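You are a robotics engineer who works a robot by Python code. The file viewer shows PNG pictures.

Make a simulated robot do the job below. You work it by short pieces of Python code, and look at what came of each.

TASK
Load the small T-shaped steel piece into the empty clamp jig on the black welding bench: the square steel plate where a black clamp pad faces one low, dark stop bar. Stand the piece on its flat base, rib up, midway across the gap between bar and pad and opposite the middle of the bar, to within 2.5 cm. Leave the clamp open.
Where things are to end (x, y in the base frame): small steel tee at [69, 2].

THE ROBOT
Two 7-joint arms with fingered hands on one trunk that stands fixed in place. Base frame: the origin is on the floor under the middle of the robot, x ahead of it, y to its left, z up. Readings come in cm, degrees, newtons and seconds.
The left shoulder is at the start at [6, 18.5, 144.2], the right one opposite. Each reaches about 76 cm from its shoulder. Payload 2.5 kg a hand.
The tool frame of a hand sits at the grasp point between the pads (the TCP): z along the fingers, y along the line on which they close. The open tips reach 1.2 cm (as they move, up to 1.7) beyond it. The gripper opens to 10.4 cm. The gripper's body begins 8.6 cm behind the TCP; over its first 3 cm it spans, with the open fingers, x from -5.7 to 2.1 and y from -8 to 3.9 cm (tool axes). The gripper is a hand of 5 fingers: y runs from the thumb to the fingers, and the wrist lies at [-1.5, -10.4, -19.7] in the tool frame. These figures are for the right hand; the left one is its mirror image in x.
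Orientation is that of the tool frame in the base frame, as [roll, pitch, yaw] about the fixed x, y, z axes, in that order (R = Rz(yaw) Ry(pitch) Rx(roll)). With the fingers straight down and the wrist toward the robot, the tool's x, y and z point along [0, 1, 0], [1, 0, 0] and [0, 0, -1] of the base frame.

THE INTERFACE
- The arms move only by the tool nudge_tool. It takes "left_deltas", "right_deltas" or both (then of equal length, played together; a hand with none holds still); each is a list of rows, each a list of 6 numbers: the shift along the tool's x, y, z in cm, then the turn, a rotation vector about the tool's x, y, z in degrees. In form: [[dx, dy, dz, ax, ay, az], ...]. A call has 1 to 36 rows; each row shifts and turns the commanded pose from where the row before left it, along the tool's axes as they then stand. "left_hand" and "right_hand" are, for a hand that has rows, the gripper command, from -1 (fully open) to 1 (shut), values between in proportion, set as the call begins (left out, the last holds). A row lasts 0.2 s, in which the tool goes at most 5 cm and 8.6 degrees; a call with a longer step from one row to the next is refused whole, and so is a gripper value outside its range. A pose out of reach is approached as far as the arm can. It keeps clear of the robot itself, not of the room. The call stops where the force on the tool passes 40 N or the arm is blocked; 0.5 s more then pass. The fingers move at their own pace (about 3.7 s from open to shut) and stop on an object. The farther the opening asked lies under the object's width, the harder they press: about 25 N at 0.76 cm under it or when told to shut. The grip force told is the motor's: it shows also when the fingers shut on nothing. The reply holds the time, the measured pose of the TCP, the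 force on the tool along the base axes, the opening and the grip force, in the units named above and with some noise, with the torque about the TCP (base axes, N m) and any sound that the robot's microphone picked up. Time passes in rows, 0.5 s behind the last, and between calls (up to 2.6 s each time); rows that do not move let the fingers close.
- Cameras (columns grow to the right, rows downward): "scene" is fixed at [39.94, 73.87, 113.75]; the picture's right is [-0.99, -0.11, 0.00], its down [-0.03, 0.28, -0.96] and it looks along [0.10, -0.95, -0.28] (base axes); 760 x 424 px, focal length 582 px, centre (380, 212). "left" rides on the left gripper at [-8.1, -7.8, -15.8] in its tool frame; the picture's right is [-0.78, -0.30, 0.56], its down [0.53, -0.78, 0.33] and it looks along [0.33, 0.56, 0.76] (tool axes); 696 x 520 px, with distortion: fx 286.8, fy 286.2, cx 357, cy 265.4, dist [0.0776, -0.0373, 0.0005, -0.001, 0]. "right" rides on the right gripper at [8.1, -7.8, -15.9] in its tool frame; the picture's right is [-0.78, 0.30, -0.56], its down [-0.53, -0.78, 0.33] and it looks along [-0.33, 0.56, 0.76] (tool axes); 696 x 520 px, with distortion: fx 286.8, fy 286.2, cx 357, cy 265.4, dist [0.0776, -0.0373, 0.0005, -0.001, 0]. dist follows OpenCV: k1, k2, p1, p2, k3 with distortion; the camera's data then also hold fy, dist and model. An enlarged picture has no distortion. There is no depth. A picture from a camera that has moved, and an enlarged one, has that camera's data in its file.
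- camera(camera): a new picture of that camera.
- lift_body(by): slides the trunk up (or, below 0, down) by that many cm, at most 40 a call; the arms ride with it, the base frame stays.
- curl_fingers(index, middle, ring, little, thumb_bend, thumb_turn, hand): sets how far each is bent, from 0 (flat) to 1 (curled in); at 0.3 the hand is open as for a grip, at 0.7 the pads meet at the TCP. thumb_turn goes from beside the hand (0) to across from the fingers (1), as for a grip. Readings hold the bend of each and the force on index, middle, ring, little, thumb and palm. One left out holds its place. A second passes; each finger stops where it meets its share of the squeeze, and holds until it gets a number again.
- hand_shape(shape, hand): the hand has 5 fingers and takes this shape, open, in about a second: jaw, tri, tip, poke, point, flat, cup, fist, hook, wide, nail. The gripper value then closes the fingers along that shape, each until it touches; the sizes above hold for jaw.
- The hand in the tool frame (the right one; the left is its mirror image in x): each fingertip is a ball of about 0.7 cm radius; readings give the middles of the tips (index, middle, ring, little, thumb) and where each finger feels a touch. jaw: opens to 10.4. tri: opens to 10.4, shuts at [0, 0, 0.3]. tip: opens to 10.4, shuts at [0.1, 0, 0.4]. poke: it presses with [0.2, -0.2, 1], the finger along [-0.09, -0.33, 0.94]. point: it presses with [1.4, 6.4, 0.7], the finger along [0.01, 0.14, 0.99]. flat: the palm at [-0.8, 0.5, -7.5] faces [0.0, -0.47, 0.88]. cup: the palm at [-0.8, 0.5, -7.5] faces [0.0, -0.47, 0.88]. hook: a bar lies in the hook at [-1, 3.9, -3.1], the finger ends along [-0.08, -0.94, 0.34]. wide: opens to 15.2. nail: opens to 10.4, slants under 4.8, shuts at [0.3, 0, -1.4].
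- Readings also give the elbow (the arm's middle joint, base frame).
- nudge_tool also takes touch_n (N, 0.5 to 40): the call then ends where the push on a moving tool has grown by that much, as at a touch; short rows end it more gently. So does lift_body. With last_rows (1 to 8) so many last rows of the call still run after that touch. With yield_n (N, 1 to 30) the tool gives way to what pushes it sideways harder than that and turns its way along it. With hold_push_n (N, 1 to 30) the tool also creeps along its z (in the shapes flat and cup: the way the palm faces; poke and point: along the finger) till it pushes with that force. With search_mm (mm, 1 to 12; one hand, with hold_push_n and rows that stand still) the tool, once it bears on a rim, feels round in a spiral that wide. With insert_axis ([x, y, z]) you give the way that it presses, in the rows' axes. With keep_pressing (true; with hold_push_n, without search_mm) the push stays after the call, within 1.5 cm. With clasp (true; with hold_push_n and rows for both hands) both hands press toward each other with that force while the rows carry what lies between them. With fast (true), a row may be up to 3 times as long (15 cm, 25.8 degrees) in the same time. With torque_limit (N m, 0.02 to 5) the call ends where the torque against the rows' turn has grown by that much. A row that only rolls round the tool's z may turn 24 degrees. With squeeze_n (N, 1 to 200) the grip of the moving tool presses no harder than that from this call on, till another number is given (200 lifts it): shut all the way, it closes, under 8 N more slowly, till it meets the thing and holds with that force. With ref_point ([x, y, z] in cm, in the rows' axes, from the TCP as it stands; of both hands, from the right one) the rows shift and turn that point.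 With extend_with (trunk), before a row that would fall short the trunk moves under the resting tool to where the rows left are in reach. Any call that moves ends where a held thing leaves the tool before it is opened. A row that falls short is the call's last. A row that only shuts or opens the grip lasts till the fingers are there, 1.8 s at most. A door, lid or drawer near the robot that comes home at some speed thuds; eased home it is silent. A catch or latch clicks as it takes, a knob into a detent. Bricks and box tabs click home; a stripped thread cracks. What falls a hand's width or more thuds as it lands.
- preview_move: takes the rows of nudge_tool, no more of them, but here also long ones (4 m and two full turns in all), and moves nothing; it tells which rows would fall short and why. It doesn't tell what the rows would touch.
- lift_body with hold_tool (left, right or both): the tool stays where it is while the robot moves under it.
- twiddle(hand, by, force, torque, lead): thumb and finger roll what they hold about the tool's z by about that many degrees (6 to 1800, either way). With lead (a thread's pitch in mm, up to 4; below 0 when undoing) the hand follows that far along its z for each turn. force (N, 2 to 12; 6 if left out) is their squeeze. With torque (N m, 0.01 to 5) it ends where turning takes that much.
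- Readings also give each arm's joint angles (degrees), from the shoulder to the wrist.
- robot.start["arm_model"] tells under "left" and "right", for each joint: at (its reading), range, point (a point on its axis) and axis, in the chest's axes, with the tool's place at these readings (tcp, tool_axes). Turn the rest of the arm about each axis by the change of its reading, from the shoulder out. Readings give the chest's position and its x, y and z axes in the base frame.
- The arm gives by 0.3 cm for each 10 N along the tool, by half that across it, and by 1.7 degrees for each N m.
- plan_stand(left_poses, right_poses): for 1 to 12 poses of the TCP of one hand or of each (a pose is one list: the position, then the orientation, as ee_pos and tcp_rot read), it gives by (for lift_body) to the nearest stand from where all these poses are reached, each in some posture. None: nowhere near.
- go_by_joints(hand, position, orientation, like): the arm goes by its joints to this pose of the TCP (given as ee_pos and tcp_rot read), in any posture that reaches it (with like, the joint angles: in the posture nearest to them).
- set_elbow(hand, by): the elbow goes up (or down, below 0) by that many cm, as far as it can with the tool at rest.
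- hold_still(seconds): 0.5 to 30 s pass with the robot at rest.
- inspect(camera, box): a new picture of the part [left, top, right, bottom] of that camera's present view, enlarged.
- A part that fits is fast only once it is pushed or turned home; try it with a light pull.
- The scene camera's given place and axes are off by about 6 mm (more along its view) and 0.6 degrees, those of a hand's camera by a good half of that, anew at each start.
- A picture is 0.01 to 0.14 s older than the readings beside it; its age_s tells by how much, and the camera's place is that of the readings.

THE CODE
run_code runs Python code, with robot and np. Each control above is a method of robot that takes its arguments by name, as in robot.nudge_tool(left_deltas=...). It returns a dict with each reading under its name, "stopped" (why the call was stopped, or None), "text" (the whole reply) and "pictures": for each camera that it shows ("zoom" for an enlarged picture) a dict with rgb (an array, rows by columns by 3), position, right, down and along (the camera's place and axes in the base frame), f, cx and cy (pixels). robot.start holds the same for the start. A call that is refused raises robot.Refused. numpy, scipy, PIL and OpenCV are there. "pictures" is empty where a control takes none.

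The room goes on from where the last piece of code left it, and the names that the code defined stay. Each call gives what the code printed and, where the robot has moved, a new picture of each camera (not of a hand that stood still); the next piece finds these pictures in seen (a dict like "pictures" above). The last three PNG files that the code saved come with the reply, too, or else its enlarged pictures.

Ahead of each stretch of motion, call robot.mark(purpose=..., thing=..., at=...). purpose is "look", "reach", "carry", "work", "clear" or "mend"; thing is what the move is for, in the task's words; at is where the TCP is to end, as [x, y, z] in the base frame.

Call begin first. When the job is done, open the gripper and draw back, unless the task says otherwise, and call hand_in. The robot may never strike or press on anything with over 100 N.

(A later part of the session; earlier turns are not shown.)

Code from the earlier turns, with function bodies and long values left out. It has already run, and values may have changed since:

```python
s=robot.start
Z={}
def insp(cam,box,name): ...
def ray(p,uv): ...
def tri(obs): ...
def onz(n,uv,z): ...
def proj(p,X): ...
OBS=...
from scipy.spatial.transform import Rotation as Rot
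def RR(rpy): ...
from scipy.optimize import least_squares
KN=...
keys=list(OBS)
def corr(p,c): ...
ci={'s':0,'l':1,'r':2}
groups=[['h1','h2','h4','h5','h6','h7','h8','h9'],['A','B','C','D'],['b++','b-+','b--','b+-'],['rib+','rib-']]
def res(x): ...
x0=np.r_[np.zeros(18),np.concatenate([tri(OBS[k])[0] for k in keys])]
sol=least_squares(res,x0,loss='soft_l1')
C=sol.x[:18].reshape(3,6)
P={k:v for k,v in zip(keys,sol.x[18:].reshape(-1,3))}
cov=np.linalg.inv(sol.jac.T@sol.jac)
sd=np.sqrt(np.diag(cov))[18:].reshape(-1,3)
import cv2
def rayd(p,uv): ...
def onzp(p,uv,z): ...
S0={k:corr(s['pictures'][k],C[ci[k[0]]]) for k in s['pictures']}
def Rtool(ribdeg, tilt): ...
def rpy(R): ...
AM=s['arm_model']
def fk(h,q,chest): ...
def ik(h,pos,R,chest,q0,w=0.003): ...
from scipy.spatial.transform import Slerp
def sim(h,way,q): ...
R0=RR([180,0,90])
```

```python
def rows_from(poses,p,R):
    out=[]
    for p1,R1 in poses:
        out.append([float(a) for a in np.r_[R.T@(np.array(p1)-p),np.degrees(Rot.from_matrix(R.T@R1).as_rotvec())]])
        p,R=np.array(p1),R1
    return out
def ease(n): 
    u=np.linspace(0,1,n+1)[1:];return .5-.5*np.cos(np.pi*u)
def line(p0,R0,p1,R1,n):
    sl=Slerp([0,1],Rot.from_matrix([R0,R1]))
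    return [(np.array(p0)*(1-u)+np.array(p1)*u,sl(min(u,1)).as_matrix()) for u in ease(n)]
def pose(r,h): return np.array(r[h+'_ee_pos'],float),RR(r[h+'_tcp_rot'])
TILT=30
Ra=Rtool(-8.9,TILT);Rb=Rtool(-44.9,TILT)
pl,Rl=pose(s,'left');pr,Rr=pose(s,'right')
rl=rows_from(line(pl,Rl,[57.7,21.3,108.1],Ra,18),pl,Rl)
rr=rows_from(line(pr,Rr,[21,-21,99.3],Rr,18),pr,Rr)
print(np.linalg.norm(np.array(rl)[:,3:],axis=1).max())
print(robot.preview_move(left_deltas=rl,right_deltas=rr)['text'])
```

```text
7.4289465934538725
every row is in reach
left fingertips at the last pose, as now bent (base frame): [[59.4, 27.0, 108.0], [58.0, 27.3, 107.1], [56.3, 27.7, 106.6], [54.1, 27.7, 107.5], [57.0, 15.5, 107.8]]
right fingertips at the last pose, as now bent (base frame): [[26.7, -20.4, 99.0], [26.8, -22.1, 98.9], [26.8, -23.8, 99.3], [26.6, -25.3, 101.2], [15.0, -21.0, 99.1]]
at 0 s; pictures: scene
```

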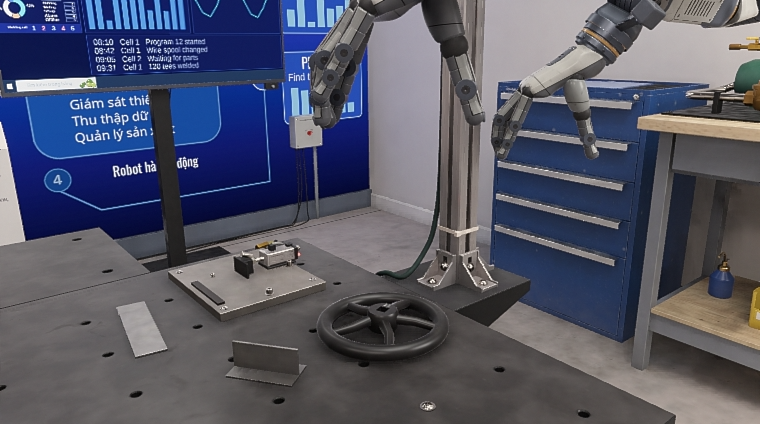

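```python
robot.mark(purpose="reach",thing="small steel tee",at=[57.7,21.3,82.6])
r=robot.hand_shape(shape='tri',hand='left')
print(r['left_fingertips'],r['left_bend'])
G1=np.array([57.7,21.3,104.])
rl=rows_from(line(pl,Rl,G1,Ra,17),pl,Rl)
rr=rows_from(line(pr,Rr,[21,-21,99.3],Rr,17),pr,Rr)
r=robot.nudge_tool(left_deltas=rl,right_deltas=rr,left_hand=0.35)
print(r['text'])
```

```text
[[-0.93, 5.82, 0.33], [0.88, 5.92, 0.34], [2.44, -0.72, -5.26], [3.65, -0.88, -5.55], [0.01, -5.95, 0.22]] [0.31, 0.3, 0.93, 0.92, 0.3, 0.97]
t: 5.1
left_ee_pos: [57.68, 21.26, 103.84]
left_tcp_rot: [180.0, 30.2, 171.2]
left_force: [-0.5, -1.3, -0.2]
left_ft_torque: [0.0, -0.01, 0.0]
left_grip_width: 3.36
left_grasp_force: 0.1
left_shape: tri
left_bend: [0.57, 0.57, 0.95, 0.96, 0.57, 1.0]
left_finger forces: [0.1, 0.1, 0.0, 0.1, 0.0, 0.0]
left_fingertips: [[-0.92, 2.4, 0.36], [0.9, 2.4, 0.33], [2.5, -0.68, -5.49], [3.64, -0.76, -6.2], [0.0, -2.47, 0.35]]
left_joint angles: [27.7, 5.6, -22.3, 67.7, -28.5, -74.0, 115.3]
left_elbow: [20.13, 20.21, 121.43]
right_ee_pos: [20.98, -21.02, 99.27]
right_tcp_rot: [180.0, 0.0, 90.1]
right_force: [0.4, 0.2, 0.7]
right_ft_torque: [0.02, 0.0, 0.0]
right_grip_width: 10.35
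right_grasp_force: 0.0
right_shape: jaw
right_bend: [0.3, 0.3, 0.3, 0.3, 0.3, 0.97]
right_finger forces: [0.1, 0.0, 0.1, 0.0, 0.0, 0.1]
right_fingertips: [[0.62, 5.85, 0.25], [-1.16, 5.87, 0.43], [-2.78, 5.87, 0.02], [-4.34, 5.75, -1.84], [-0.04, -5.89, 0.22]]
right_joint angles: [-43.3, 56.9, -27.4, 130.3, -25.8, -48.9, 76.7]
right_elbow: [-3.24, -40.4, 131.83]
left joints allow a turn about the tool's z of: [190.0, -80.0]
right joints allow a turn about the tool's z of: [90.0, -50.0]
trunk travel left (down, up): [-83.7, 10.3]
chest position: [-0.01, -0.02, 144.24]
chest axes: [[1.0, 0.0, 0.0], [0.0, 1.0, -0.0001], [0.0, 0.0001, 1.0]]
at 5 s; pictures: scene, right, left
```

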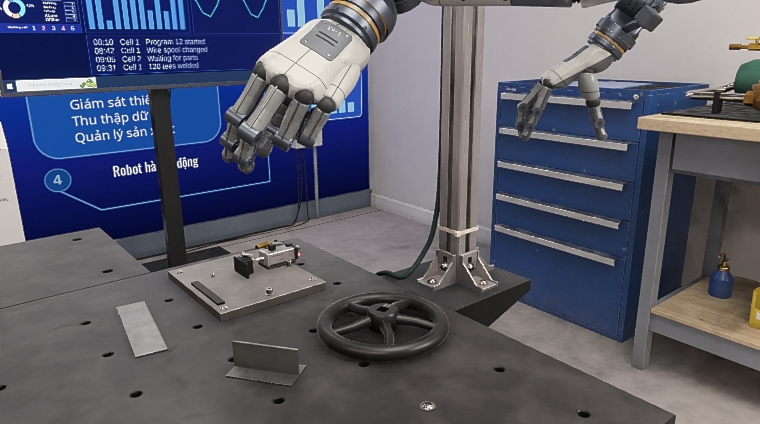

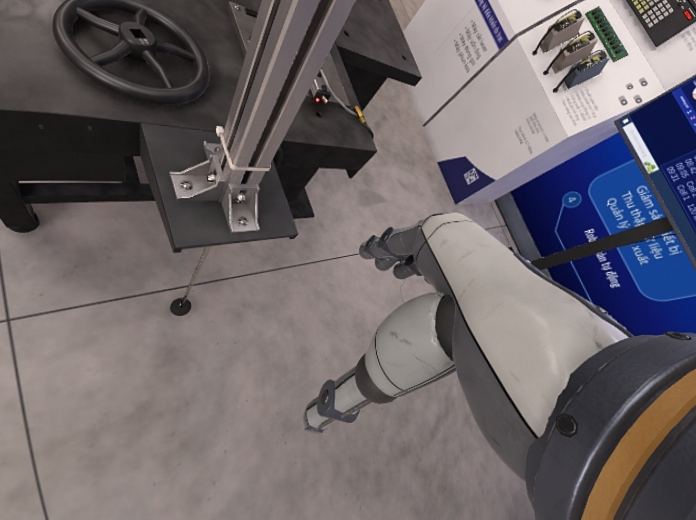

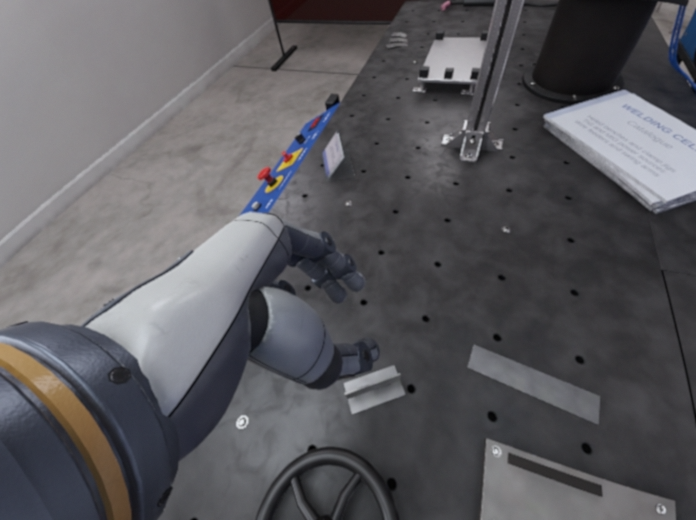

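```python
r1=r
insp('left',[330,350,425,425],'l_tee2')
insp('left',[470,400,690,519],'l_jig2')
insp('scene',[200,100,320,190],'s_lh2')
p,R=pose(r,'left')
for t in r['left_fingertips']: print(p+R@t,proj(corr(Z['s_lh2'],C[0]),p+R@t))
```

```text
l_tee2 (517, 696, 3) {'position': array([ 55.47,  13.8 , 121.64]), 'right': array([ 0.89, -0.44, -0.09]), 'down': array([-0.41, -0.72, -0.56]), 'along': array([ 0.18,  0.54, -0.82]), 'f': 2037.6, 'cx': 203.8, 'cy': -596.1, 'age_s': 0.021}
l_jig2 (517, 696, 3) {'position': array([ 55.47,  13.8 , 121.64]), 'right': array([ 0.89, -0.44, -0.09]), 'down': array([-0.41, -0.72, -0.56]), 'along': array([ 0.18,  0.54, -0.82]), 'f': 876.6, 'cx': -333.3, 'cy': -331.7, 'age_s': 0.021}
s_lh2 (424, 760, 3) {'position': array([ 39.94,  73.87, 113.75]), 'right': array([-0.99, -0.11,  0.  ]), 'down': array([-0.03,  0.28, -0.96]), 'along': array([ 0.1 , -0.95, -0.28]), 'f': 2744.1, 'cx': 945.3, 'cy': 527.6, 'age_s': 0.025}
[ 59.01  23.48 103.99] [236.22 254.72]
[ 57.44  23.73 103.1 ] [314.46 303.59]
[ 52.71  21.34 107.33] [574.62  68.24]
[ 51.37  21.47 107.37] [640.82  67.12]
[ 57.48  18.79 103.54] [388.67 235.88]
at 5 s; pictures: l_tee2.png, l_jig2.png, s_lh2.png
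```

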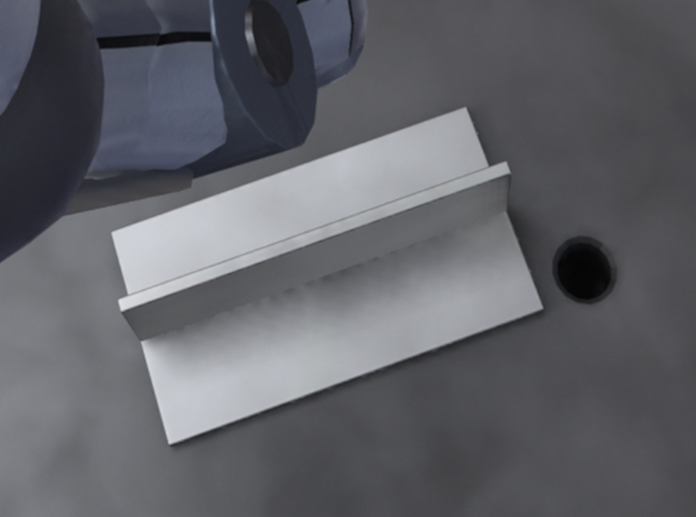

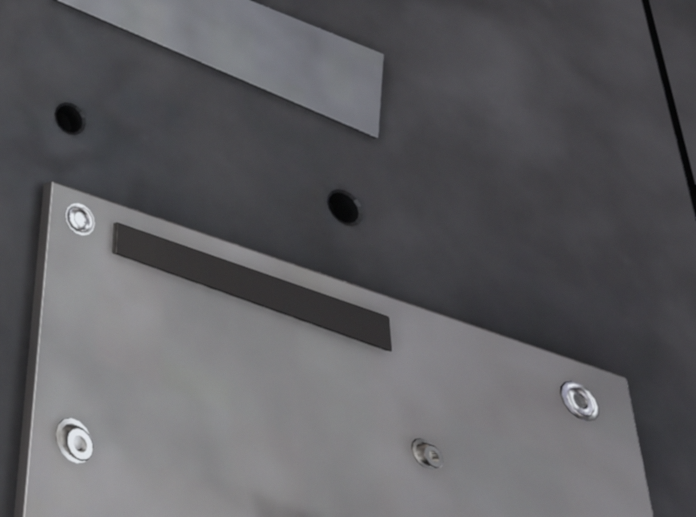

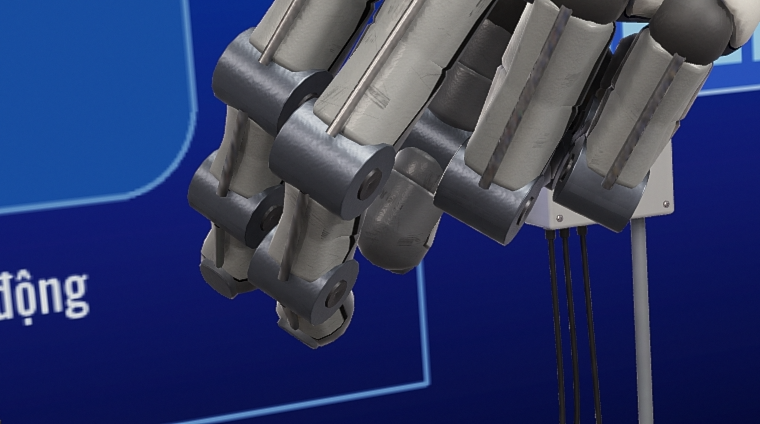

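```python
def add(n,d):
    for k,uv in d.items(): OBS.setdefault(k,[]).append((n,uv))
add('l_tee2',{'rib+':(508,167),'rib-':(121,305),'b++':(466,107),'b-+':(111,232),'b--':(170,443),'b+-':(543,308),'h6':(585,269)})
add('l_jig2',{'A':(52,182),'C':(626,378),'scrA':(79,218),'scrC':(580,400),'bolt1':(80,442),'bolt2':(432,455),'bar_no':(116,222),'bar_ni':(114,252),'bar_fo':(389,317),'bar_fi':(392,350),'h9':(345,206)})
KN+=[('s_lh2',(392,238),[57.48,18.79,103.54]),('s_lh2',(316,308),[57.44,23.73,103.1])]
def corr2(p,c,e=None):
    B=np.array([p['right'],p['down'],p['along']]).T
    cc=np.r_[B@c[:3],B@c[3:]]
    if e is not None: cc=cc+e
    return corr(p,cc)
def BA():
    global P,C2,CZ
    keys=list(OBS);used=sorted({n for k in keys for n,_ in OBS[k]}|{k[0] for k in KN})
    pid={n:(n[0],)+tuple(np.round(Z[n]['position'],1)) for n in used};ps=sorted({v for v in pid.values() if v[0]!='s'})
    m=18+6*len(ps)
    def cams(x):
        Cc=x[:18].reshape(3,6);E=x[18:m].reshape(-1,6)
        return {n:corr2(Z[n],Cc[ci[n[0]]],E[ps.index(pid[n])] if n[0]!='s' else None) for n in used}
    def res(x):
        Cc=x[:18].reshape(3,6);E=x[18:m].reshape(-1,6);X=x[m:].reshape(-1,3);r=[];cz=cams(x)
        for k,Xk in zip(keys,X):
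            for n,uv in OBS[k]: r+=list((proj(cz[n],Xk)-uv)/(1.2 if k not in('ptie','pad_f','pad_n','pad_nb') else 4))
        for n,uv,Xk in KN: r+=list((proj(cz[n],Xk)-uv)/6)
        r+=list(Cc[0,:3]/[.4,.4,.8])+list(Cc[0,3:]/.45)
        for i in(1,2): r+=list(Cc[i,:3]/.3)+list(Cc[i,3:]/.3)
        r+=list((E/[.05,.05,.05,.07,.07,.07]).ravel())
        for g in groups:
            zz=np.array([X[keys.index(k),2] for k in g]);r+=list((zz-zz.mean())/.03)
        return np.array(r)
    x0=np.r_[np.zeros(m),np.concatenate([P[k] if k in P else tri(OBS[k])[0] for k in keys])]
    sol=least_squares(res,x0,loss='soft_l1')
    C2=sol.x[:18].reshape(3,6);P={k:v for k,v in zip(keys,sol.x[m:].reshape(-1,3))};CZ=cams(sol.x)
    sd=np.sqrt(np.diag(np.linalg.inv(sol.jac.T@sol.jac)))[m:].reshape(-1,3)
    print(C2,sol.cost)
    for k,e in zip(keys,sd):
        if k[0] in 'rbABCD' or k[:3]=='pad': print(k,P[k],e)
BA()
robot.mark(purpose="reach",thing="small steel tee",at=[57.7,21.3,82.6])
r=robot.lift_body(by=-18,hold_tool='left')
print(r['text'])
```

```text
[[ 0.14  0.18 -0.04  0.35 -0.03  0.64]
 [ 0.35  0.08 -0.75 -0.03  0.2   0.27]
 [ 0.16 -0.3  -0.   -0.01 -0.23 -0.11]] 27.909404957289315
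rib+ [61.49 20.55 83.49] [0.09 0.1  0.14]
rib- [54.21 21.72 83.51] [0.06 0.09 0.14]
b++ [61.82 22.5  80.5 ] [0.1  0.09 0.15]
b-+ [54.52 23.65 80.49] [0.07 0.09 0.16]
b-- [53.91 19.78 80.5 ] [0.07 0.1  0.15]
b+- [61.21 18.62 80.5 ] [0.1  0.1  0.16]
A [66.89 10.41 81.45] [0.14 0.14 0.15]
B [55.78 -0.68 81.44] [0.11 0.19 0.15]
C [79.9  -2.56 81.46] [0.23 0.2  0.15]
D [ 68.81 -13.64  81.45] [0.21 0.26 0.16]
bolt1 [62.49  4.13 82.3 ] [0.13 0.17 0.15]
bolt2 [72.42 -1.05 81.99] [0.19 0.19 0.16]
bolt3 [62.44 -6.07 82.37] [0.15 0.22 0.15]
bar_no [68.01  8.35 81.84] [0.15 0.14 0.15]
bar_ni [67.3   7.67 81.86] [0.14 0.15 0.16]
bar_fo [74.33  2.05 81.86] [0.19 0.17 0.16]
bar_fi [73.59  1.37 81.88] [0.19 0.18 0.16]
pad_n [66.95 -0.49 83.79] [0.22 0.22 0.2 ]
pad_f [69.78 -3.33 83.8 ] [0.25 0.28 0.24]
pad_nb [66.98 -0.49 81.61] [0.21 0.22 0.21]
t: 8.2
left_ee_pos: [57.82, 21.36, 104.08]
left_tcp_rot: [179.8, 30.2, 171.1]
left_force: [0.7, 0.0, -0.1]
left_ft_torque: [-0.02, -0.01, 0.0]
left_grip_width: 3.36
left_grasp_force: 0.1
left_shape: tri
left_bend: [0.57, 0.57, 0.95, 0.96, 0.57, 1.0]
left_finger forces: [0.0, 0.1, 0.0, 0.1, 0.0, 0.1]
left_fingertips: [[-0.92, 2.4, 0.36], [0.9, 2.4, 0.33], [2.5, -0.68, -5.49], [3.64, -0.76, -6.2], [0.0, -2.47, 0.35]]
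left_joint angles: [39.1, 6.6, -18.9, 91.3, -23.6, -102.2, 95.7]
left_elbow: [24.66, 21.14, 106.59]
right_ee_pos: [20.98, -21.08, 81.38]
right_tcp_rot: [180.0, 0.0, 90.1]
right_force: [0.3, -0.1, -1.1]
right_ft_torque: [-0.02, 0.02, 0.0]
right_grip_width: 10.35
right_grasp_force: 0.0
right_shape: jaw
right_bend: [0.3, 0.3, 0.3, 0.3, 0.3, 0.97]
right_finger forces: [0.0, 0.0, 0.0, 0.0, 0.1, 0.1]
right_fingertips: [[0.62, 5.85, 0.25], [-1.16, 5.87, 0.43], [-2.78, 5.87, 0.02], [-4.34, 5.75, -1.84], [-0.04, -5.89, 0.22]]
right_joint angles: [-43.2, 57.0, -27.4, 130.3, -25.7, -48.9, 76.8]
right_elbow: [-3.49, -40.94, 113.72]
trunk travel left (down, up): [-65.7, 28.3]
chest position: [-0.06, 0.02, 126.23]
chest axes: [[1.0, 0.0, 0.0], [0.0, 1.0, 0.0], [0.0, 0.0, 1.0]]
at 8 s; pictures: scene, right
```

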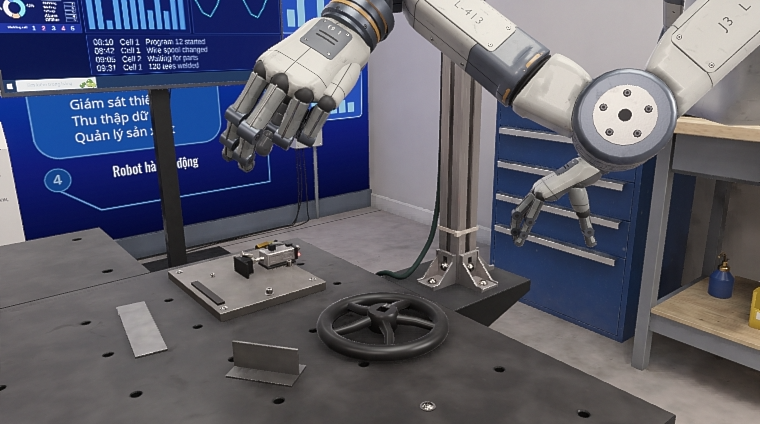

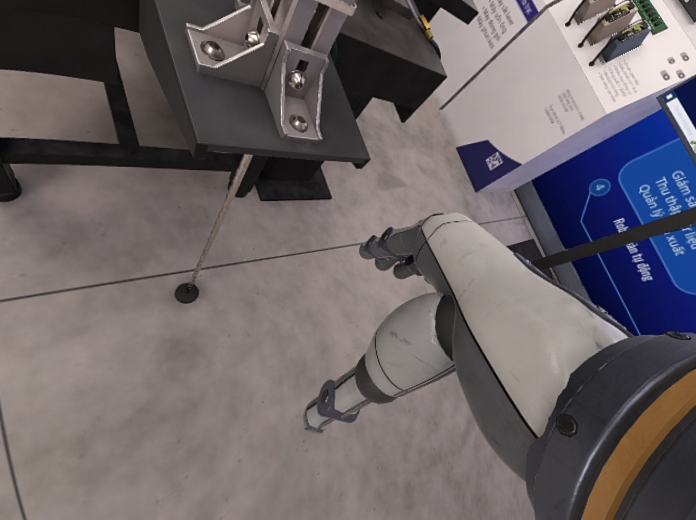

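```python
r=robot.lift_body(by=-14)
print(r['text'])
insp('scene',[190,250,350,400],'s_tee3')
pl_=robot.camera(camera='left')['pictures']['left']
print([proj(corr2(pl_,C2[1]),P[k]) for k in('b++','b-+','b--','b+-','rib+','rib-')])
insp('left',[290,270,460,420],'l_tee3')
```

```text
t: 10.5
left_ee_pos: [57.84, 21.33, 89.97]
left_tcp_rot: [179.8, 30.2, 171.1]
left_force: [0.7, 0.1, -0.2]
left_ft_torque: [-0.05, 0.0, -0.02]
left_grip_width: 3.36
left_grasp_force: 0.0
left_shape: tri
left_bend: [0.57, 0.57, 0.95, 0.96, 0.57, 1.0]
left_finger forces: [0.0, 0.1, 0.0, 0.0, 0.0, 0.1]
left_fingertips: [[-0.92, 2.4, 0.36], [0.9, 2.4, 0.33], [2.5, -0.68, -5.49], [3.64, -0.76, -6.2], [0.0, -2.47, 0.35]]
left_joint angles: [39.3, 6.6, -18.8, 91.2, -23.6, -102.2, 95.5]
left_elbow: [24.61, 20.91, 92.76]
right_ee_pos: [20.96, -21.11, 67.46]
right_tcp_rot: [180.0, 0.0, 90.1]
right_force: [0.6, 0.8, 0.0]
right_ft_torque: [0.02, 0.04, -0.02]
right_grip_width: 10.35
right_grasp_force: 0.0
right_shape: jaw
right_bend: [0.3, 0.3, 0.3, 0.3, 0.3, 0.97]
right_finger forces: [0.0, 0.0, 0.0, 0.0, 0.0, 0.1]
right_fingertips: [[0.62, 5.85, 0.25], [-1.16, 5.87, 0.43], [-2.78, 5.87, 0.02], [-4.34, 5.75, -1.84], [-0.04, -5.89, 0.22]]
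right_joint angles: [-43.5, 57.2, -27.1, 130.7, -25.6, -49.1, 76.7]
right_elbow: [-3.27, -40.46, 99.97]
trunk travel left (down, up): [-51.7, 42.3]
chest position: [-0.01, -0.17, 112.19]
chest axes: [[1.0, 0.0, 0.0], [0.0, 1.0, 0.0], [0.0, 0.0, 1.0]]
s_tee3 (424, 760, 3) {'position': array([ 39.94,  73.87, 113.75]), 'right': array([-0.99, -0.11,  0.  ]), 'down': array([-0.03,  0.28, -0.96]), 'along': array([ 0.1 , -0.95, -0.28]), 'f': 1646.4, 'cx': 690.9, 'cy': -107.4, 'age_s': 0.019}
[array([393.8 , 326.41]), array([323.98, 350.29]), array([334.17, 390.41]), array([409.38, 363.75]), array([402.37, 333.62]), array([322.87, 360.73])]
l_tee3 (517, 696, 3) {'position': array([ 55.61,  13.75, 107.84]), 'right': array([ 0.89, -0.44, -0.09]), 'down': array([-0.41, -0.72, -0.56]), 'along': array([ 0.18,  0.53, -0.83]), 'f': 1006.6, 'cx': 285.5, 'cy': -16.2, 'age_s': 0.049}
at 11 s; pictures: scene, right, left, s_tee3.png, l_tee3.png
```

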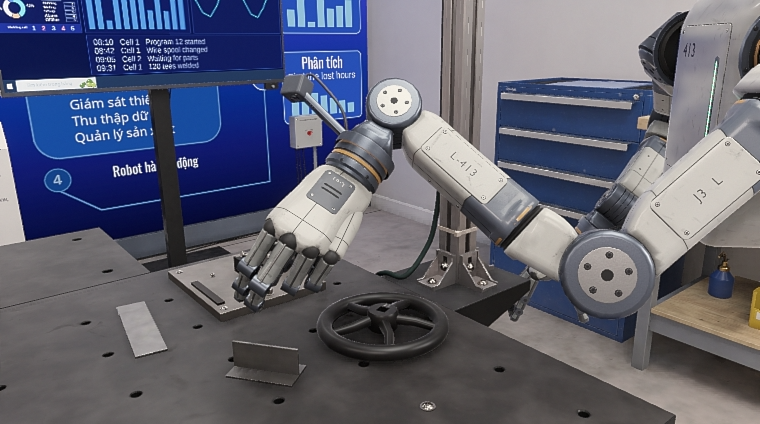

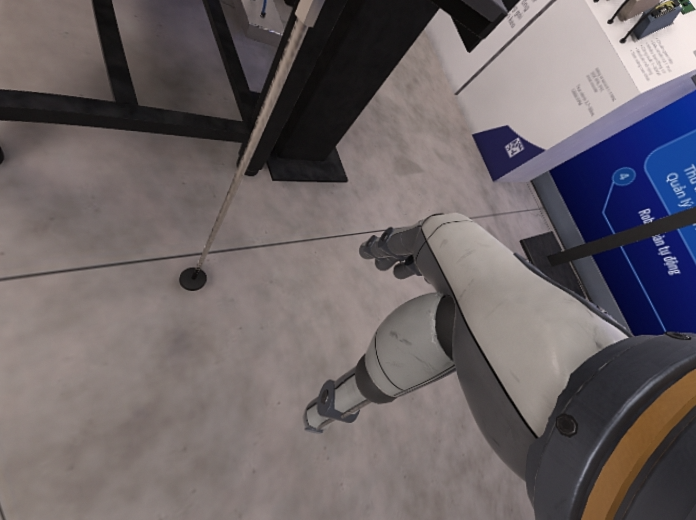

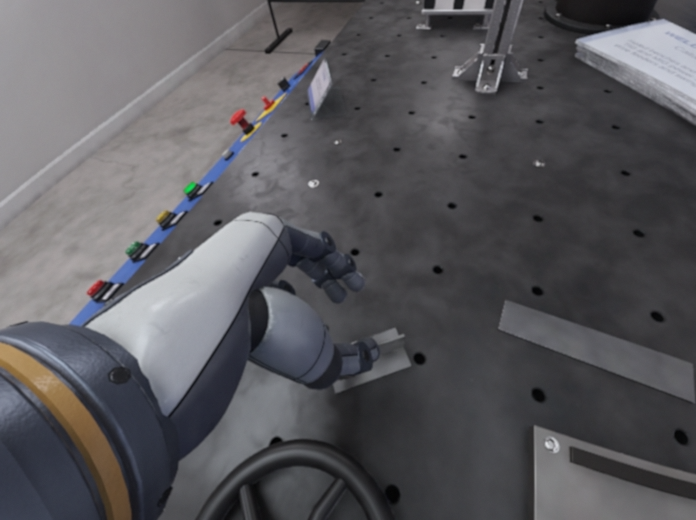

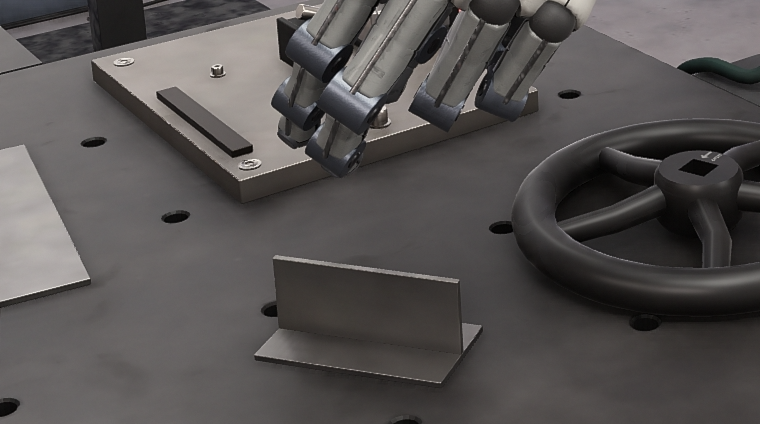

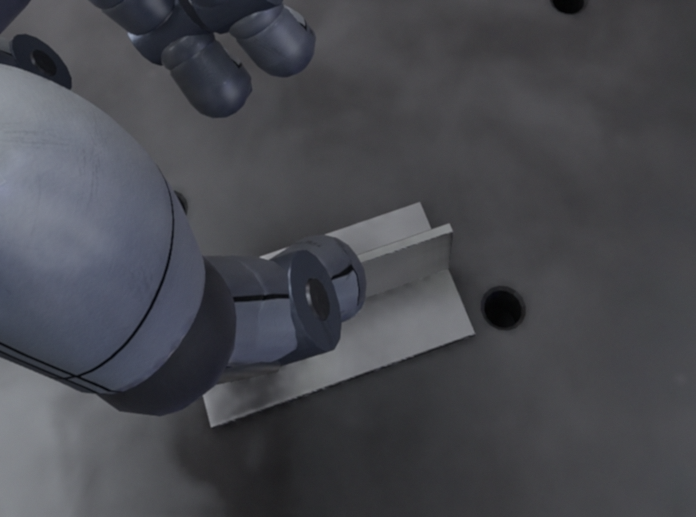

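```python
add('l_tee3',{'rib+':(451,227),'b++':(419,202),'b--':(211,427),'b+-':(475,333),'h6':(503,307)})
p,R=pose(r,'left');ft=[p+R@t for t in r['left_fingertips']]
print([proj(corr2(Z['l_tee3'],C2[1]),ft[i]) for i in(0,1,4)])
BA()
tc=np.mean([P[k] for k in('b++','b-+','b--','b+-')],axis=0)
d=(P['b++']+P['b+-']+P['rib+']-P['b-+']-P['b--']-P['rib-'])/3;ang=np.degrees(np.arctan2(d[1],d[0]));d[2]=0;d/=np.linalg.norm(d)
Ra=Rtool(ang,TILT)
G=tc-0.17*d;G[2]=P['rib+'][2]-0.95
print(tc,ang,G)
rl=rows_from(line(p,R,G,Ra,8),p,R)
print(robot.preview_move(left_deltas=rl)['text'])
assert np.linalg.norm(G-[57.7,21.2,82.55])<0.4
robot.mark(purpose="reach",thing="small steel tee",at=G.tolist())
r=robot.nudge_tool(left_deltas=rl,left_hand=0.6,touch_n=8)
print(r['text'])
insp('scene',[205,310,335,400],'s_tee4');insp('left',[280,250,450,390],'l_tee4')
```

```text
[array([287.59,  41.41]), array([221.77,  84.65]), array([328.72, 276.8 ])]
[[ 0.16  0.21 -0.12  0.37 -0.06  0.65]
 [ 0.31  0.06 -0.78 -0.02  0.26  0.23]
 [ 0.22 -0.24 -0.04 -0.03 -0.2  -0.13]] 29.6825169127495
rib+ [61.55 20.5  83.44] [0.08 0.08 0.12]
rib- [54.26 21.67 83.46] [0.06 0.08 0.12]
b++ [61.88 22.46 80.44] [0.08 0.08 0.13]
b-+ [54.57 23.61 80.43] [0.06 0.08 0.13]
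b-- [53.96 19.73 80.44] [0.06 0.09 0.13]
b+- [61.27 18.57 80.44] [0.09 0.09 0.14]
A [66.96 10.34 81.39] [0.12 0.11 0.13]
B [55.84 -0.78 81.39] [0.1  0.16 0.13]
C [80.03 -2.68 81.41] [0.2  0.17 0.14]
D [ 68.92 -13.79  81.4 ] [0.19 0.22 0.14]
bolt1 [62.55  4.04 82.25] [0.11 0.14 0.13]
bolt2 [72.52 -1.16 81.94] [0.17 0.16 0.15]
bolt3 [62.51 -6.19 82.32] [0.14 0.18 0.14]
bar_no [68.1   8.27 81.78] [0.13 0.12 0.13]
bar_ni [67.38  7.59 81.8 ] [0.13 0.13 0.14]
bar_fo [74.44  1.95 81.8 ] [0.17 0.15 0.14]
bar_fi [73.69  1.27 81.83] [0.17 0.15 0.15]
pad_n [67.03 -0.59 83.75] [0.2  0.2  0.19]
pad_f [69.87 -3.45 83.75] [0.23 0.25 0.23]
pad_nb [67.06 -0.6  81.55] [0.2 0.2 0.2]
[57.92 21.09 80.44] -9.045837488492136 [57.75 21.12 82.49]
every row is in reach
left fingertips at the last pose, as now bent (base frame): [[59.0, 23.4, 82.5], [57.5, 23.6, 81.6], [52.7, 21.2, 85.9], [51.4, 21.3, 86.0], [57.4, 18.6, 82.2]]
t: 14.1
left_ee_pos: [57.61, 21.23, 82.4]
left_tcp_rot: [180.0, 29.7, 171.0]
left_force: [0.1, -0.4, -0.1]
left_ft_torque: [-0.03, 0.01, -0.01]
left_grip_width: 1.85
left_grasp_force: 0.0
left_shape: tri
left_bend: [0.62, 0.62, 0.95, 0.96, 0.63, 1.0]
left_finger forces: [0.0, 0.1, 0.0, 0.0, 0.0, 0.0]
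left_fingertips: [[-0.91, 1.73, 0.37], [0.81, 1.71, 0.41], [2.48, -0.72, -5.56], [3.72, -0.83, -6.19], [-0.05, -1.91, 0.36]]
left_joint angles: [34.1, 11.5, -26.4, 85.4, -18.8, -94.0, 107.6]
left_elbow: [22.28, 22.91, 90.89]
right_ee_pos: [20.97, -21.1, 67.41]
right_tcp_rot: [180.0, 0.0, 90.1]
right_force: [-0.3, -0.6, -0.5]
right_ft_torque: [0.02, -0.01, -0.03]
right_grip_width: 10.35
right_grasp_force: 0.0
right_shape: jaw
right_bend: [0.3, 0.3, 0.3, 0.3, 0.3, 0.97]
right_finger forces: [0.1, 0.0, 0.0, 0.0, 0.0, 0.1]
right_fingertips: [[0.62, 5.85, 0.25], [-1.16, 5.87, 0.43], [-2.78, 5.87, 0.02], [-4.34, 5.75, -1.84], [-0.04, -5.89, 0.22]]
right_joint angles: [-43.5, 57.1, -27.1, 130.7, -25.6, -49.0, 76.7]
right_elbow: [-3.45, -40.64, 99.83]
left joints allow a turn about the tool's z of: [110.0, -100.0]
trunk travel left (down, up): [-51.7, 42.3]
chest position: [-0.01, -0.17, 112.15]
chest axes: [[1.0, 0.0, 0.0], [0.0, 1.0, 0.0], [0.0, 0.0, 1.0]]
s_tee4 (424, 760, 3) {'position': array([ 39.94,  73.87, 113.75]), 'right': array([-0.99, -0.11,  0.  ]), 'down': array([-0.03,  0.28, -0.96]), 'along': array([ 0.1 , -0.95, -0.28]), 'f': 2744.1, 'cx': 898.2, 'cy': -461.7, 'age_s': 0.037}
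l_tee4 (517, 696, 3) {'position': array([ 55.56,  13.51, 100.26]), 'right': array([ 0.89, -0.44, -0.1 ]), 'down': array([-0.42, -0.72, -0.55]), 'along': array([ 0.17,  0.54, -0.83]), 'f': 1069.5, 'cx': 318.4, 'cy': 57.6, 'age_s': 0.034}
at 14 s; pictures: scene, left, s_tee4.png, l_tee4.png
```

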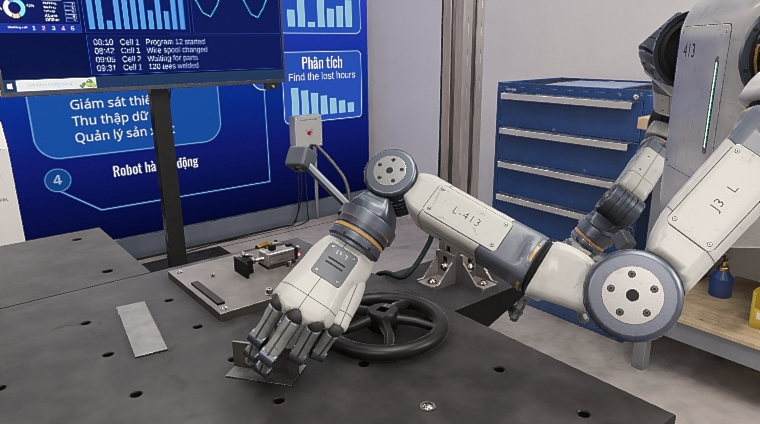

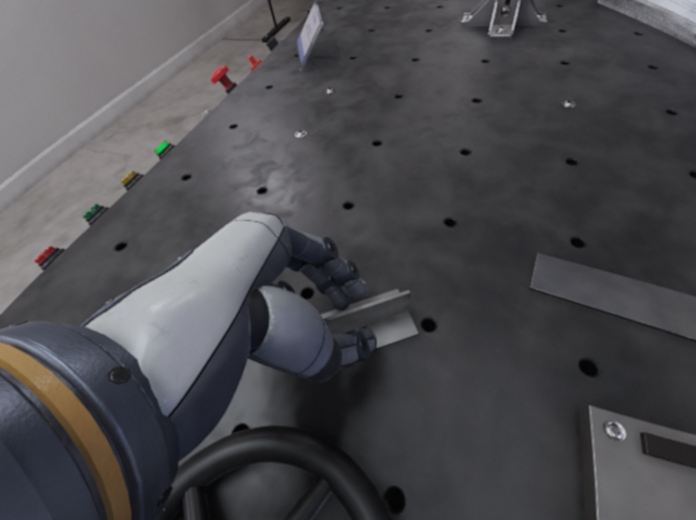

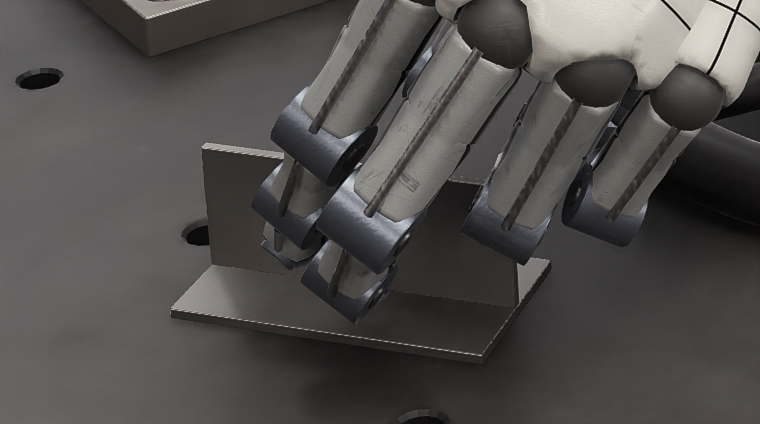

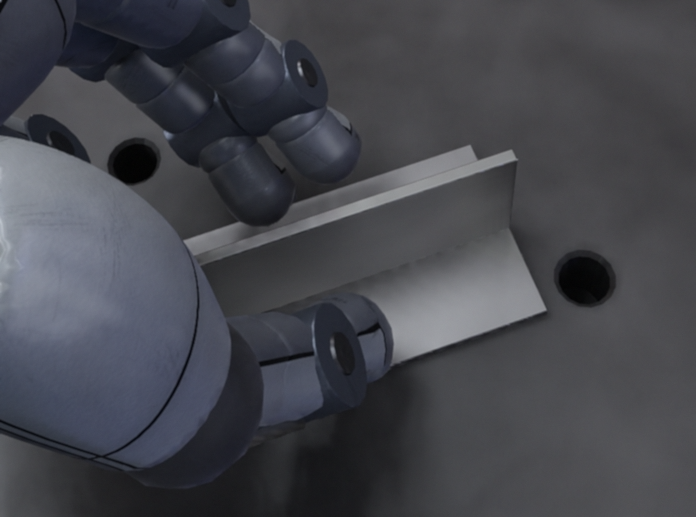

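```python
r_pre=r
r=robot.nudge_tool(left_deltas=[[0]*6]*3,left_hand=1,squeeze_n=15)
def show(r):
    print('\n'.join(l for l in r['text'].split('\n') if not l.startswith(('right','chest ax','trunk'))))
show(r)
insp('scene',[205,310,335,400],'s_tee5');insp('left',[280,250,450,390],'l_tee5')
```

```text
t: 16.0
left_ee_pos: [57.61, 21.24, 82.36]
left_tcp_rot: [180.0, 29.7, 171.0]
left_force: [-0.3, -0.1, -0.6]
left_mean force: [-0.01, 0.02, 0.24]
left_ft_torque: [0.01, 0.01, 0.01]
left_grip_width: 0.0
left_grasp_force: 15.1
left_shape: tri
left_bend: [0.7, 0.7, 1.0, 1.0, 0.71, 1.0]
left_finger forces: [7.4, 6.4, 0.0, 0.1, 13.8, 0.0]
left_fingertips: [[-0.92, 0.48, 0.44], [0.82, 0.52, 0.3], [2.43, -0.73, -6.31], [3.63, -0.74, -6.79], [0.01, -0.73, 0.31]]
left_touch: [[-0.96, 0.05, 0.34], [0.85, 0.12, 0.34], -, -, [0.06, -0.22, 0.32]]
left_joint angles: [34.1, 11.4, -26.3, 85.3, -18.9, -93.9, 107.6]
left_elbow: [22.28, 22.91, 90.89]
left joints allow a turn about the tool's z of: [110.0, -100.0]
chest position: [-0.01, -0.17, 112.15]
s_tee5 (424, 760, 3) {'position': array([ 39.94,  73.87, 113.75]), 'right': array([-0.99, -0.11,  0.  ]), 'down': array([-0.03,  0.28, -0.96]), 'along': array([ 0.1 , -0.95, -0.28]), 'f': 2744.1, 'cx': 898.2, 'cy': -461.7, 'age_s': 0.029}
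l_tee5 (517, 696, 3) {'position': array([ 55.57,  13.53, 100.22]), 'right': array([ 0.89, -0.44, -0.1 ]), 'down': array([-0.42, -0.72, -0.55]), 'along': array([ 0.17,  0.54, -0.83]), 'f': 1069.5, 'cx': 318.4, 'cy': 57.6, 'age_s': 0.026}
at 16 s; pictures: scene, left, s_tee5.png, l_tee5.png
```

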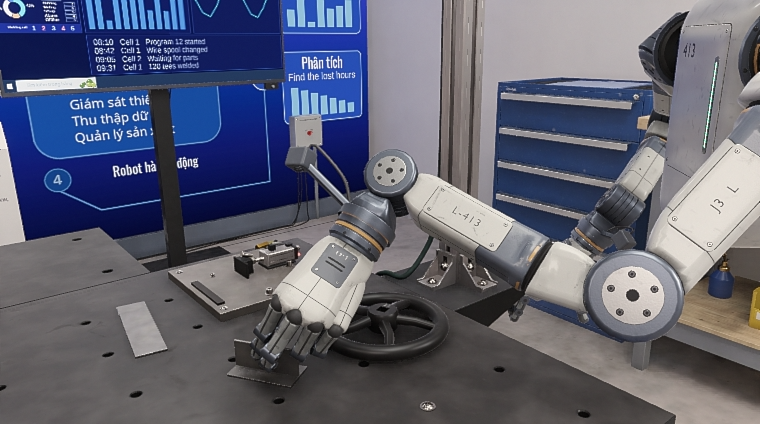

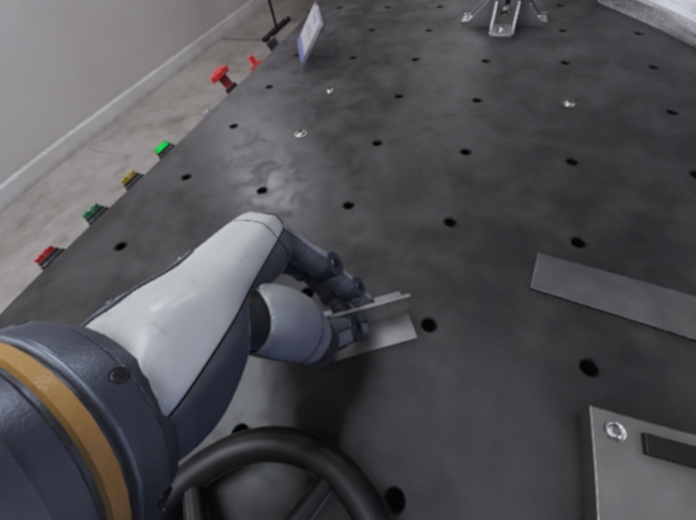

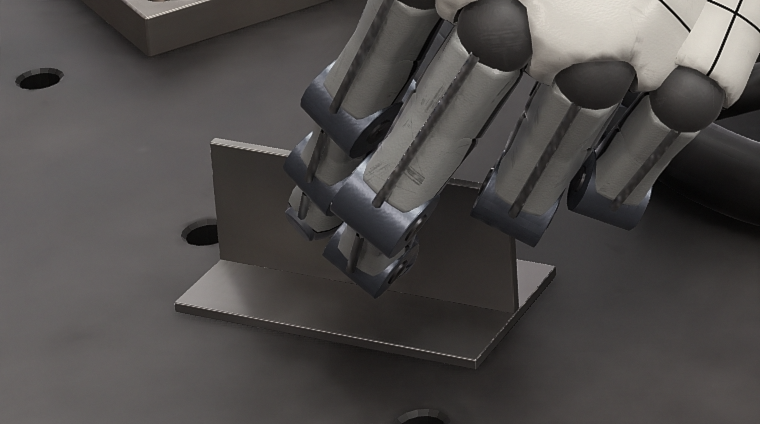

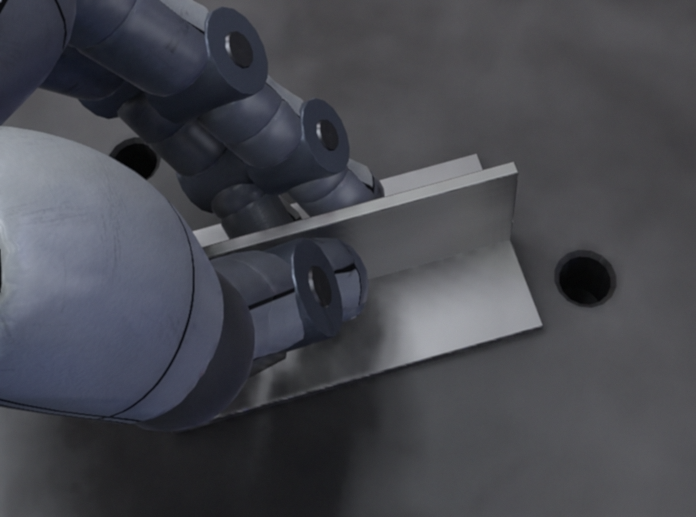

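```python
add('l_tee4',{'rib+':(515,155),'b++':(470,145),'b+-':(547,311),'h6':(585,277),'h5':(134,159)})
add('s_tee4',{'rib+':(205,146),'b++':(171,309),'b-+':(481,357),'b--':(551,260)})
BA()
tc=np.mean([P[k] for k in('b++','b-+','b--','b+-')],axis=0)
d=(P['b++']+P['b+-']+P['rib+']-P['b-+']-P['b--']-P['rib-'])/3;ang=np.degrees(np.arctan2(d[1],d[0]))
M={k:RR([0,0,ang]).T@(P[k]-tc) for k in('b++','b-+','b--','b+-','rib+','rib-')}
def fit_tee(obs,x0):
    def f(x):
        return np.concatenate([proj(cam,x[:3]+RR(x[3:])@M[k])-uv for cam,dd in obs for k,uv in dd.items()])
    o=least_squares(f,x0);print('fit',o.x,np.round(o.fun,1));return o.x
x=fit_tee([(CZ['s_tee4'],{'rib+':(214,141),'b++':(176,303),'b-+':(475,362),'b--':(556,266)}),(CZ['l_tee4'],{'rib+':(515,167),'b++':(477,154),'b+-':(542,325)})],np.r_[tc,0,0,ang])
p,R=pose(r,'left')
t_in=R.T@(x[:3]-p);R_in=R.T@RR(x[3:])
tb=P['bar_fi']+P['bar_fo']-P['bar_ni']-P['bar_no']+P['C']-P['A'];tb[2]=0;tb/=np.linalg.norm(tb);nb=np.array([-tb[1],tb[0],0])
bang=np.degrees(np.arctan2(tb[1],tb[0]));bm=(P['bar_fi']+P['bar_ni'])/2
gap=(bm-(P['pad_n']+P['pad_f'])/2)@nb-0.15
T=bm-nb*gap/2;T[2]=P['A'][2]+0.2
print(bang,gap,T)
Rb=RR([0,0,bang])@R_in.T;GB=T-Rb@t_in
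print(GB,rpy(Rb))
H=GB+[0,0,2.8]
def bez(cp,u):
    cp=[np.array(c,float) for c in cp]
    while len(cp)>1: cp=[a*(1-u)+b*u for a,b in zip(cp[:-1],cp[1:])]
    return cp[0]
sl=Slerp([0,1],Rot.from_matrix([R,Rb]))
cp=[p,p+[0,0,4],p+[0,0,7],H+[0,0,3],H]
path=[(bez(cp,u),sl(float(np.clip(bez([0,0,0,1,1],u),0,1))).as_matrix()) for u in ease(18)]
rl=rows_from(path,p,R)
print(np.array([a for a,b in path]))
print(robot.preview_move(left_deltas=rl+rows_from([(GB,Rb)],H,Rb))['text'])
q=np.array(r['left_joint angles'])
for a,b in path[::3]+[(GB,Rb)]:
    q,e=ik('left',a,b,np.array(r['chest position']),q);print(q,round(e,2),fk('left',q,np.array(r['chest position']))[2][[3,5]].ravel())
```

```text
[[ 0.21  0.22 -0.25  0.36 -0.1   0.65]
 [ 0.36  0.05 -0.87 -0.03  0.23  0.18]
 [ 0.31 -0.12 -0.07 -0.02 -0.2  -0.16]] 33.088557862911536
rib+ [61.61 20.46 83.34] [0.07 0.07 0.1 ]
rib- [54.28 21.63 83.37] [0.05 0.07 0.1 ]
b++ [61.93 22.42 80.35] [0.07 0.07 0.11]
b-+ [54.6  23.58 80.32] [0.06 0.07 0.11]
b-- [53.98 19.67 80.35] [0.06 0.07 0.11]
b+- [61.32 18.51 80.34] [0.07 0.07 0.11]
A [67.05 10.26 81.3 ] [0.1  0.09 0.11]
B [55.89 -0.91 81.29] [0.1  0.13 0.11]
C [80.18 -2.8  81.31] [0.17 0.13 0.11]
D [ 69.03 -13.96  81.3 ] [0.17 0.17 0.12]
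bolt1 [62.63  3.93 82.16] [0.1  0.11 0.11]
bolt2 [72.63 -1.28 81.85] [0.14 0.13 0.13]
bolt3 [62.6  -6.34 82.23] [0.12 0.14 0.12]
bar_no [68.19  8.18 81.69] [0.11 0.1  0.11]
bar_ni [67.47  7.49 81.71] [0.11 0.1  0.12]
bar_fo [74.56  1.85 81.71] [0.14 0.12 0.12]
bar_fi [73.81  1.16 81.73] [0.14 0.12 0.13]
pad_n [67.13 -0.71 83.66] [0.19 0.17 0.18]
pad_f [69.98 -3.58 83.66] [0.22 0.23 0.22]
pad_nb [67.16 -0.72 81.46] [0.19 0.17 0.18]
fit [ 57.87  21.05  80.34  -0.37   0.   -12.7 ] [ 0.1 -0.2  0.1  0.1  0.  -0.2 -0.8  0.2 -0.1 -0.2 -0.3  0.3  0.1  0.2]
-44.877054664348414 5.908658705149997 [68.56  2.23 81.5 ]
[68.43  2.53 83.52] [179.58  29.72 138.62]
[[57.61 21.24 82.48]
 [57.61 21.24 82.84]
 [57.62 21.22 83.4 ]
 [57.67 21.13 84.14]
 [57.82 20.87 84.98]
 [58.16 20.29 85.87]
 [58.77 19.23 86.71]
 [59.72 17.6  87.43]
 [60.99 15.39 87.97]
 [62.51 12.77 88.28]
 [64.11 10.01 88.36]
 [65.6   7.42 88.21]
 [66.82  5.31 87.89]
 [67.68  3.83 87.48]
 [68.17  2.99 87.04]
 [68.38  2.62 86.66]
 [68.43  2.53 86.41]
 [68.43  2.53 86.32]]
every row is in reach
left fingertips at the last pose, as now bent (base frame): [[69.5, 2.1, 83.8], [68.4, 3.2, 83.0], [63.9, 5.4, 87.9], [63.0, 6.1, 87.7], [68.1, 1.8, 83.4]]
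[ 34.03  11.71 -26.13  85.53 -18.71 -93.92 107.33] 0.0 [22.38 22.95 91.09 45.04 12.66 98.87]
[ 35.47  11.69 -25.83  87.1  -18.22 -96.29 105.7 ] 0.0 [ 22.9   22.95  91.51  45.07  12.59 100.52]
[ 39.46  10.09 -26.6   86.64 -16.93 -97.82 102.42] 0.0 [ 24.37  22.18  92.64  45.7   11.42 103.08]
[ 46.98   4.06 -29.69  76.31 -13.89 -90.85  97.57] 0.0 [ 26.92  19.25  94.99  48.15   7.59 104.63]
[ 55.87  -4.15 -31.85  55.96 -10.19 -75.82  92.7 ] 0.0 [ 29.18  15.32  98.49  51.65   3.41 104.22]
[ 60.03  -8.05 -32.39  43.52  -9.   -66.77  91.49] 0.0 [ 29.87  13.49 100.33  53.09   1.94 102.98]
[ 59.07  -8.94 -33.3   37.81 -10.36 -60.98  94.07] 0.0 [29.59 13.05 99.96 53.15  1.88 99.83]
at 16 s; pictures: scene
```

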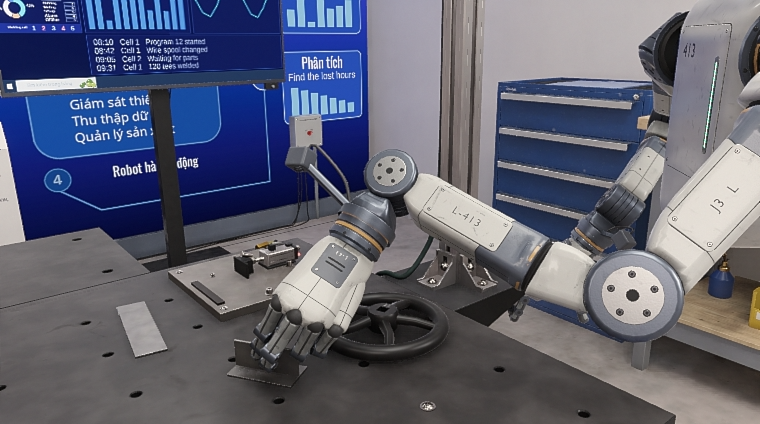

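```python
robot.mark(purpose="carry",thing="small steel tee",at=GB.tolist())
r=robot.nudge_tool(left_deltas=rl)
show(r)
insp('scene',[165,225,325,325],'s_jig6');insp('left',[250,220,490,440],'l_jig6');insp('left',[280,250,450,390],'l_tee6')
```

```text
t: 20.1
left_ee_pos: [68.4, 2.53, 86.39]
left_tcp_rot: [179.6, 29.9, 138.3]
left_force: [-0.6, 0.3, -0.6]
left_ft_torque: [0.0, -0.03, -0.01]
left_grip_width: 0.0
left_grasp_force: 3.3
left_shape: tri
left_bend: [0.7, 0.71, 1.0, 1.0, 0.71, 1.0]
left_finger forces: [0.0, 0.0, 0.1, 0.0, 0.1, 0.1]
left_fingertips: [[-0.91, 0.4, 0.4], [0.92, 0.46, 0.39], [2.58, -0.39, -6.55], [3.63, -0.53, -7.15], [0.0, -0.43, 0.18]]
left_joint angles: [63.6, -4.2, -46.7, 42.7, 2.8, -66.1, 98.0]
left_elbow: [30.47, 14.97, 101.18]
left joints allow a turn about the tool's z of: [70.0, -10.0]
chest position: [-0.01, -0.17, 112.22]
s_jig6 (424, 760, 3) {'position': array([ 39.94,  73.87, 113.75]), 'right': array([-0.99, -0.11,  0.  ]), 'down': array([-0.03,  0.28, -0.96]), 'along': array([ 0.1 , -0.95, -0.28]), 'f': 2469.7, 'cx': 952.4, 'cy': -55.1, 'age_s': 0.019}
l_jig6 (517, 696, 3) {'position': array([ 62.48,  -2.95, 104.18]), 'right': array([ 0.52, -0.85, -0.1 ]), 'down': array([-0.74, -0.38, -0.56]), 'along': array([ 0.44,  0.36, -0.82]), 'f': 685.8, 'cx': 317.5, 'cy': 108.4, 'age_s': 0.016}
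l_tee6 (517, 696, 3) {'position': array([ 62.48,  -2.95, 104.18]), 'right': array([ 0.52, -0.85, -0.1 ]), 'down': array([-0.74, -0.38, -0.56]), 'along': array([ 0.44,  0.36, -0.82]), 'f': 1069.5, 'cx': 318.4, 'cy': 57.6, 'age_s': 0.016}
at 20 s; pictures: scene, left, s_jig6.png, l_jig6.png, l_tee6.png
```

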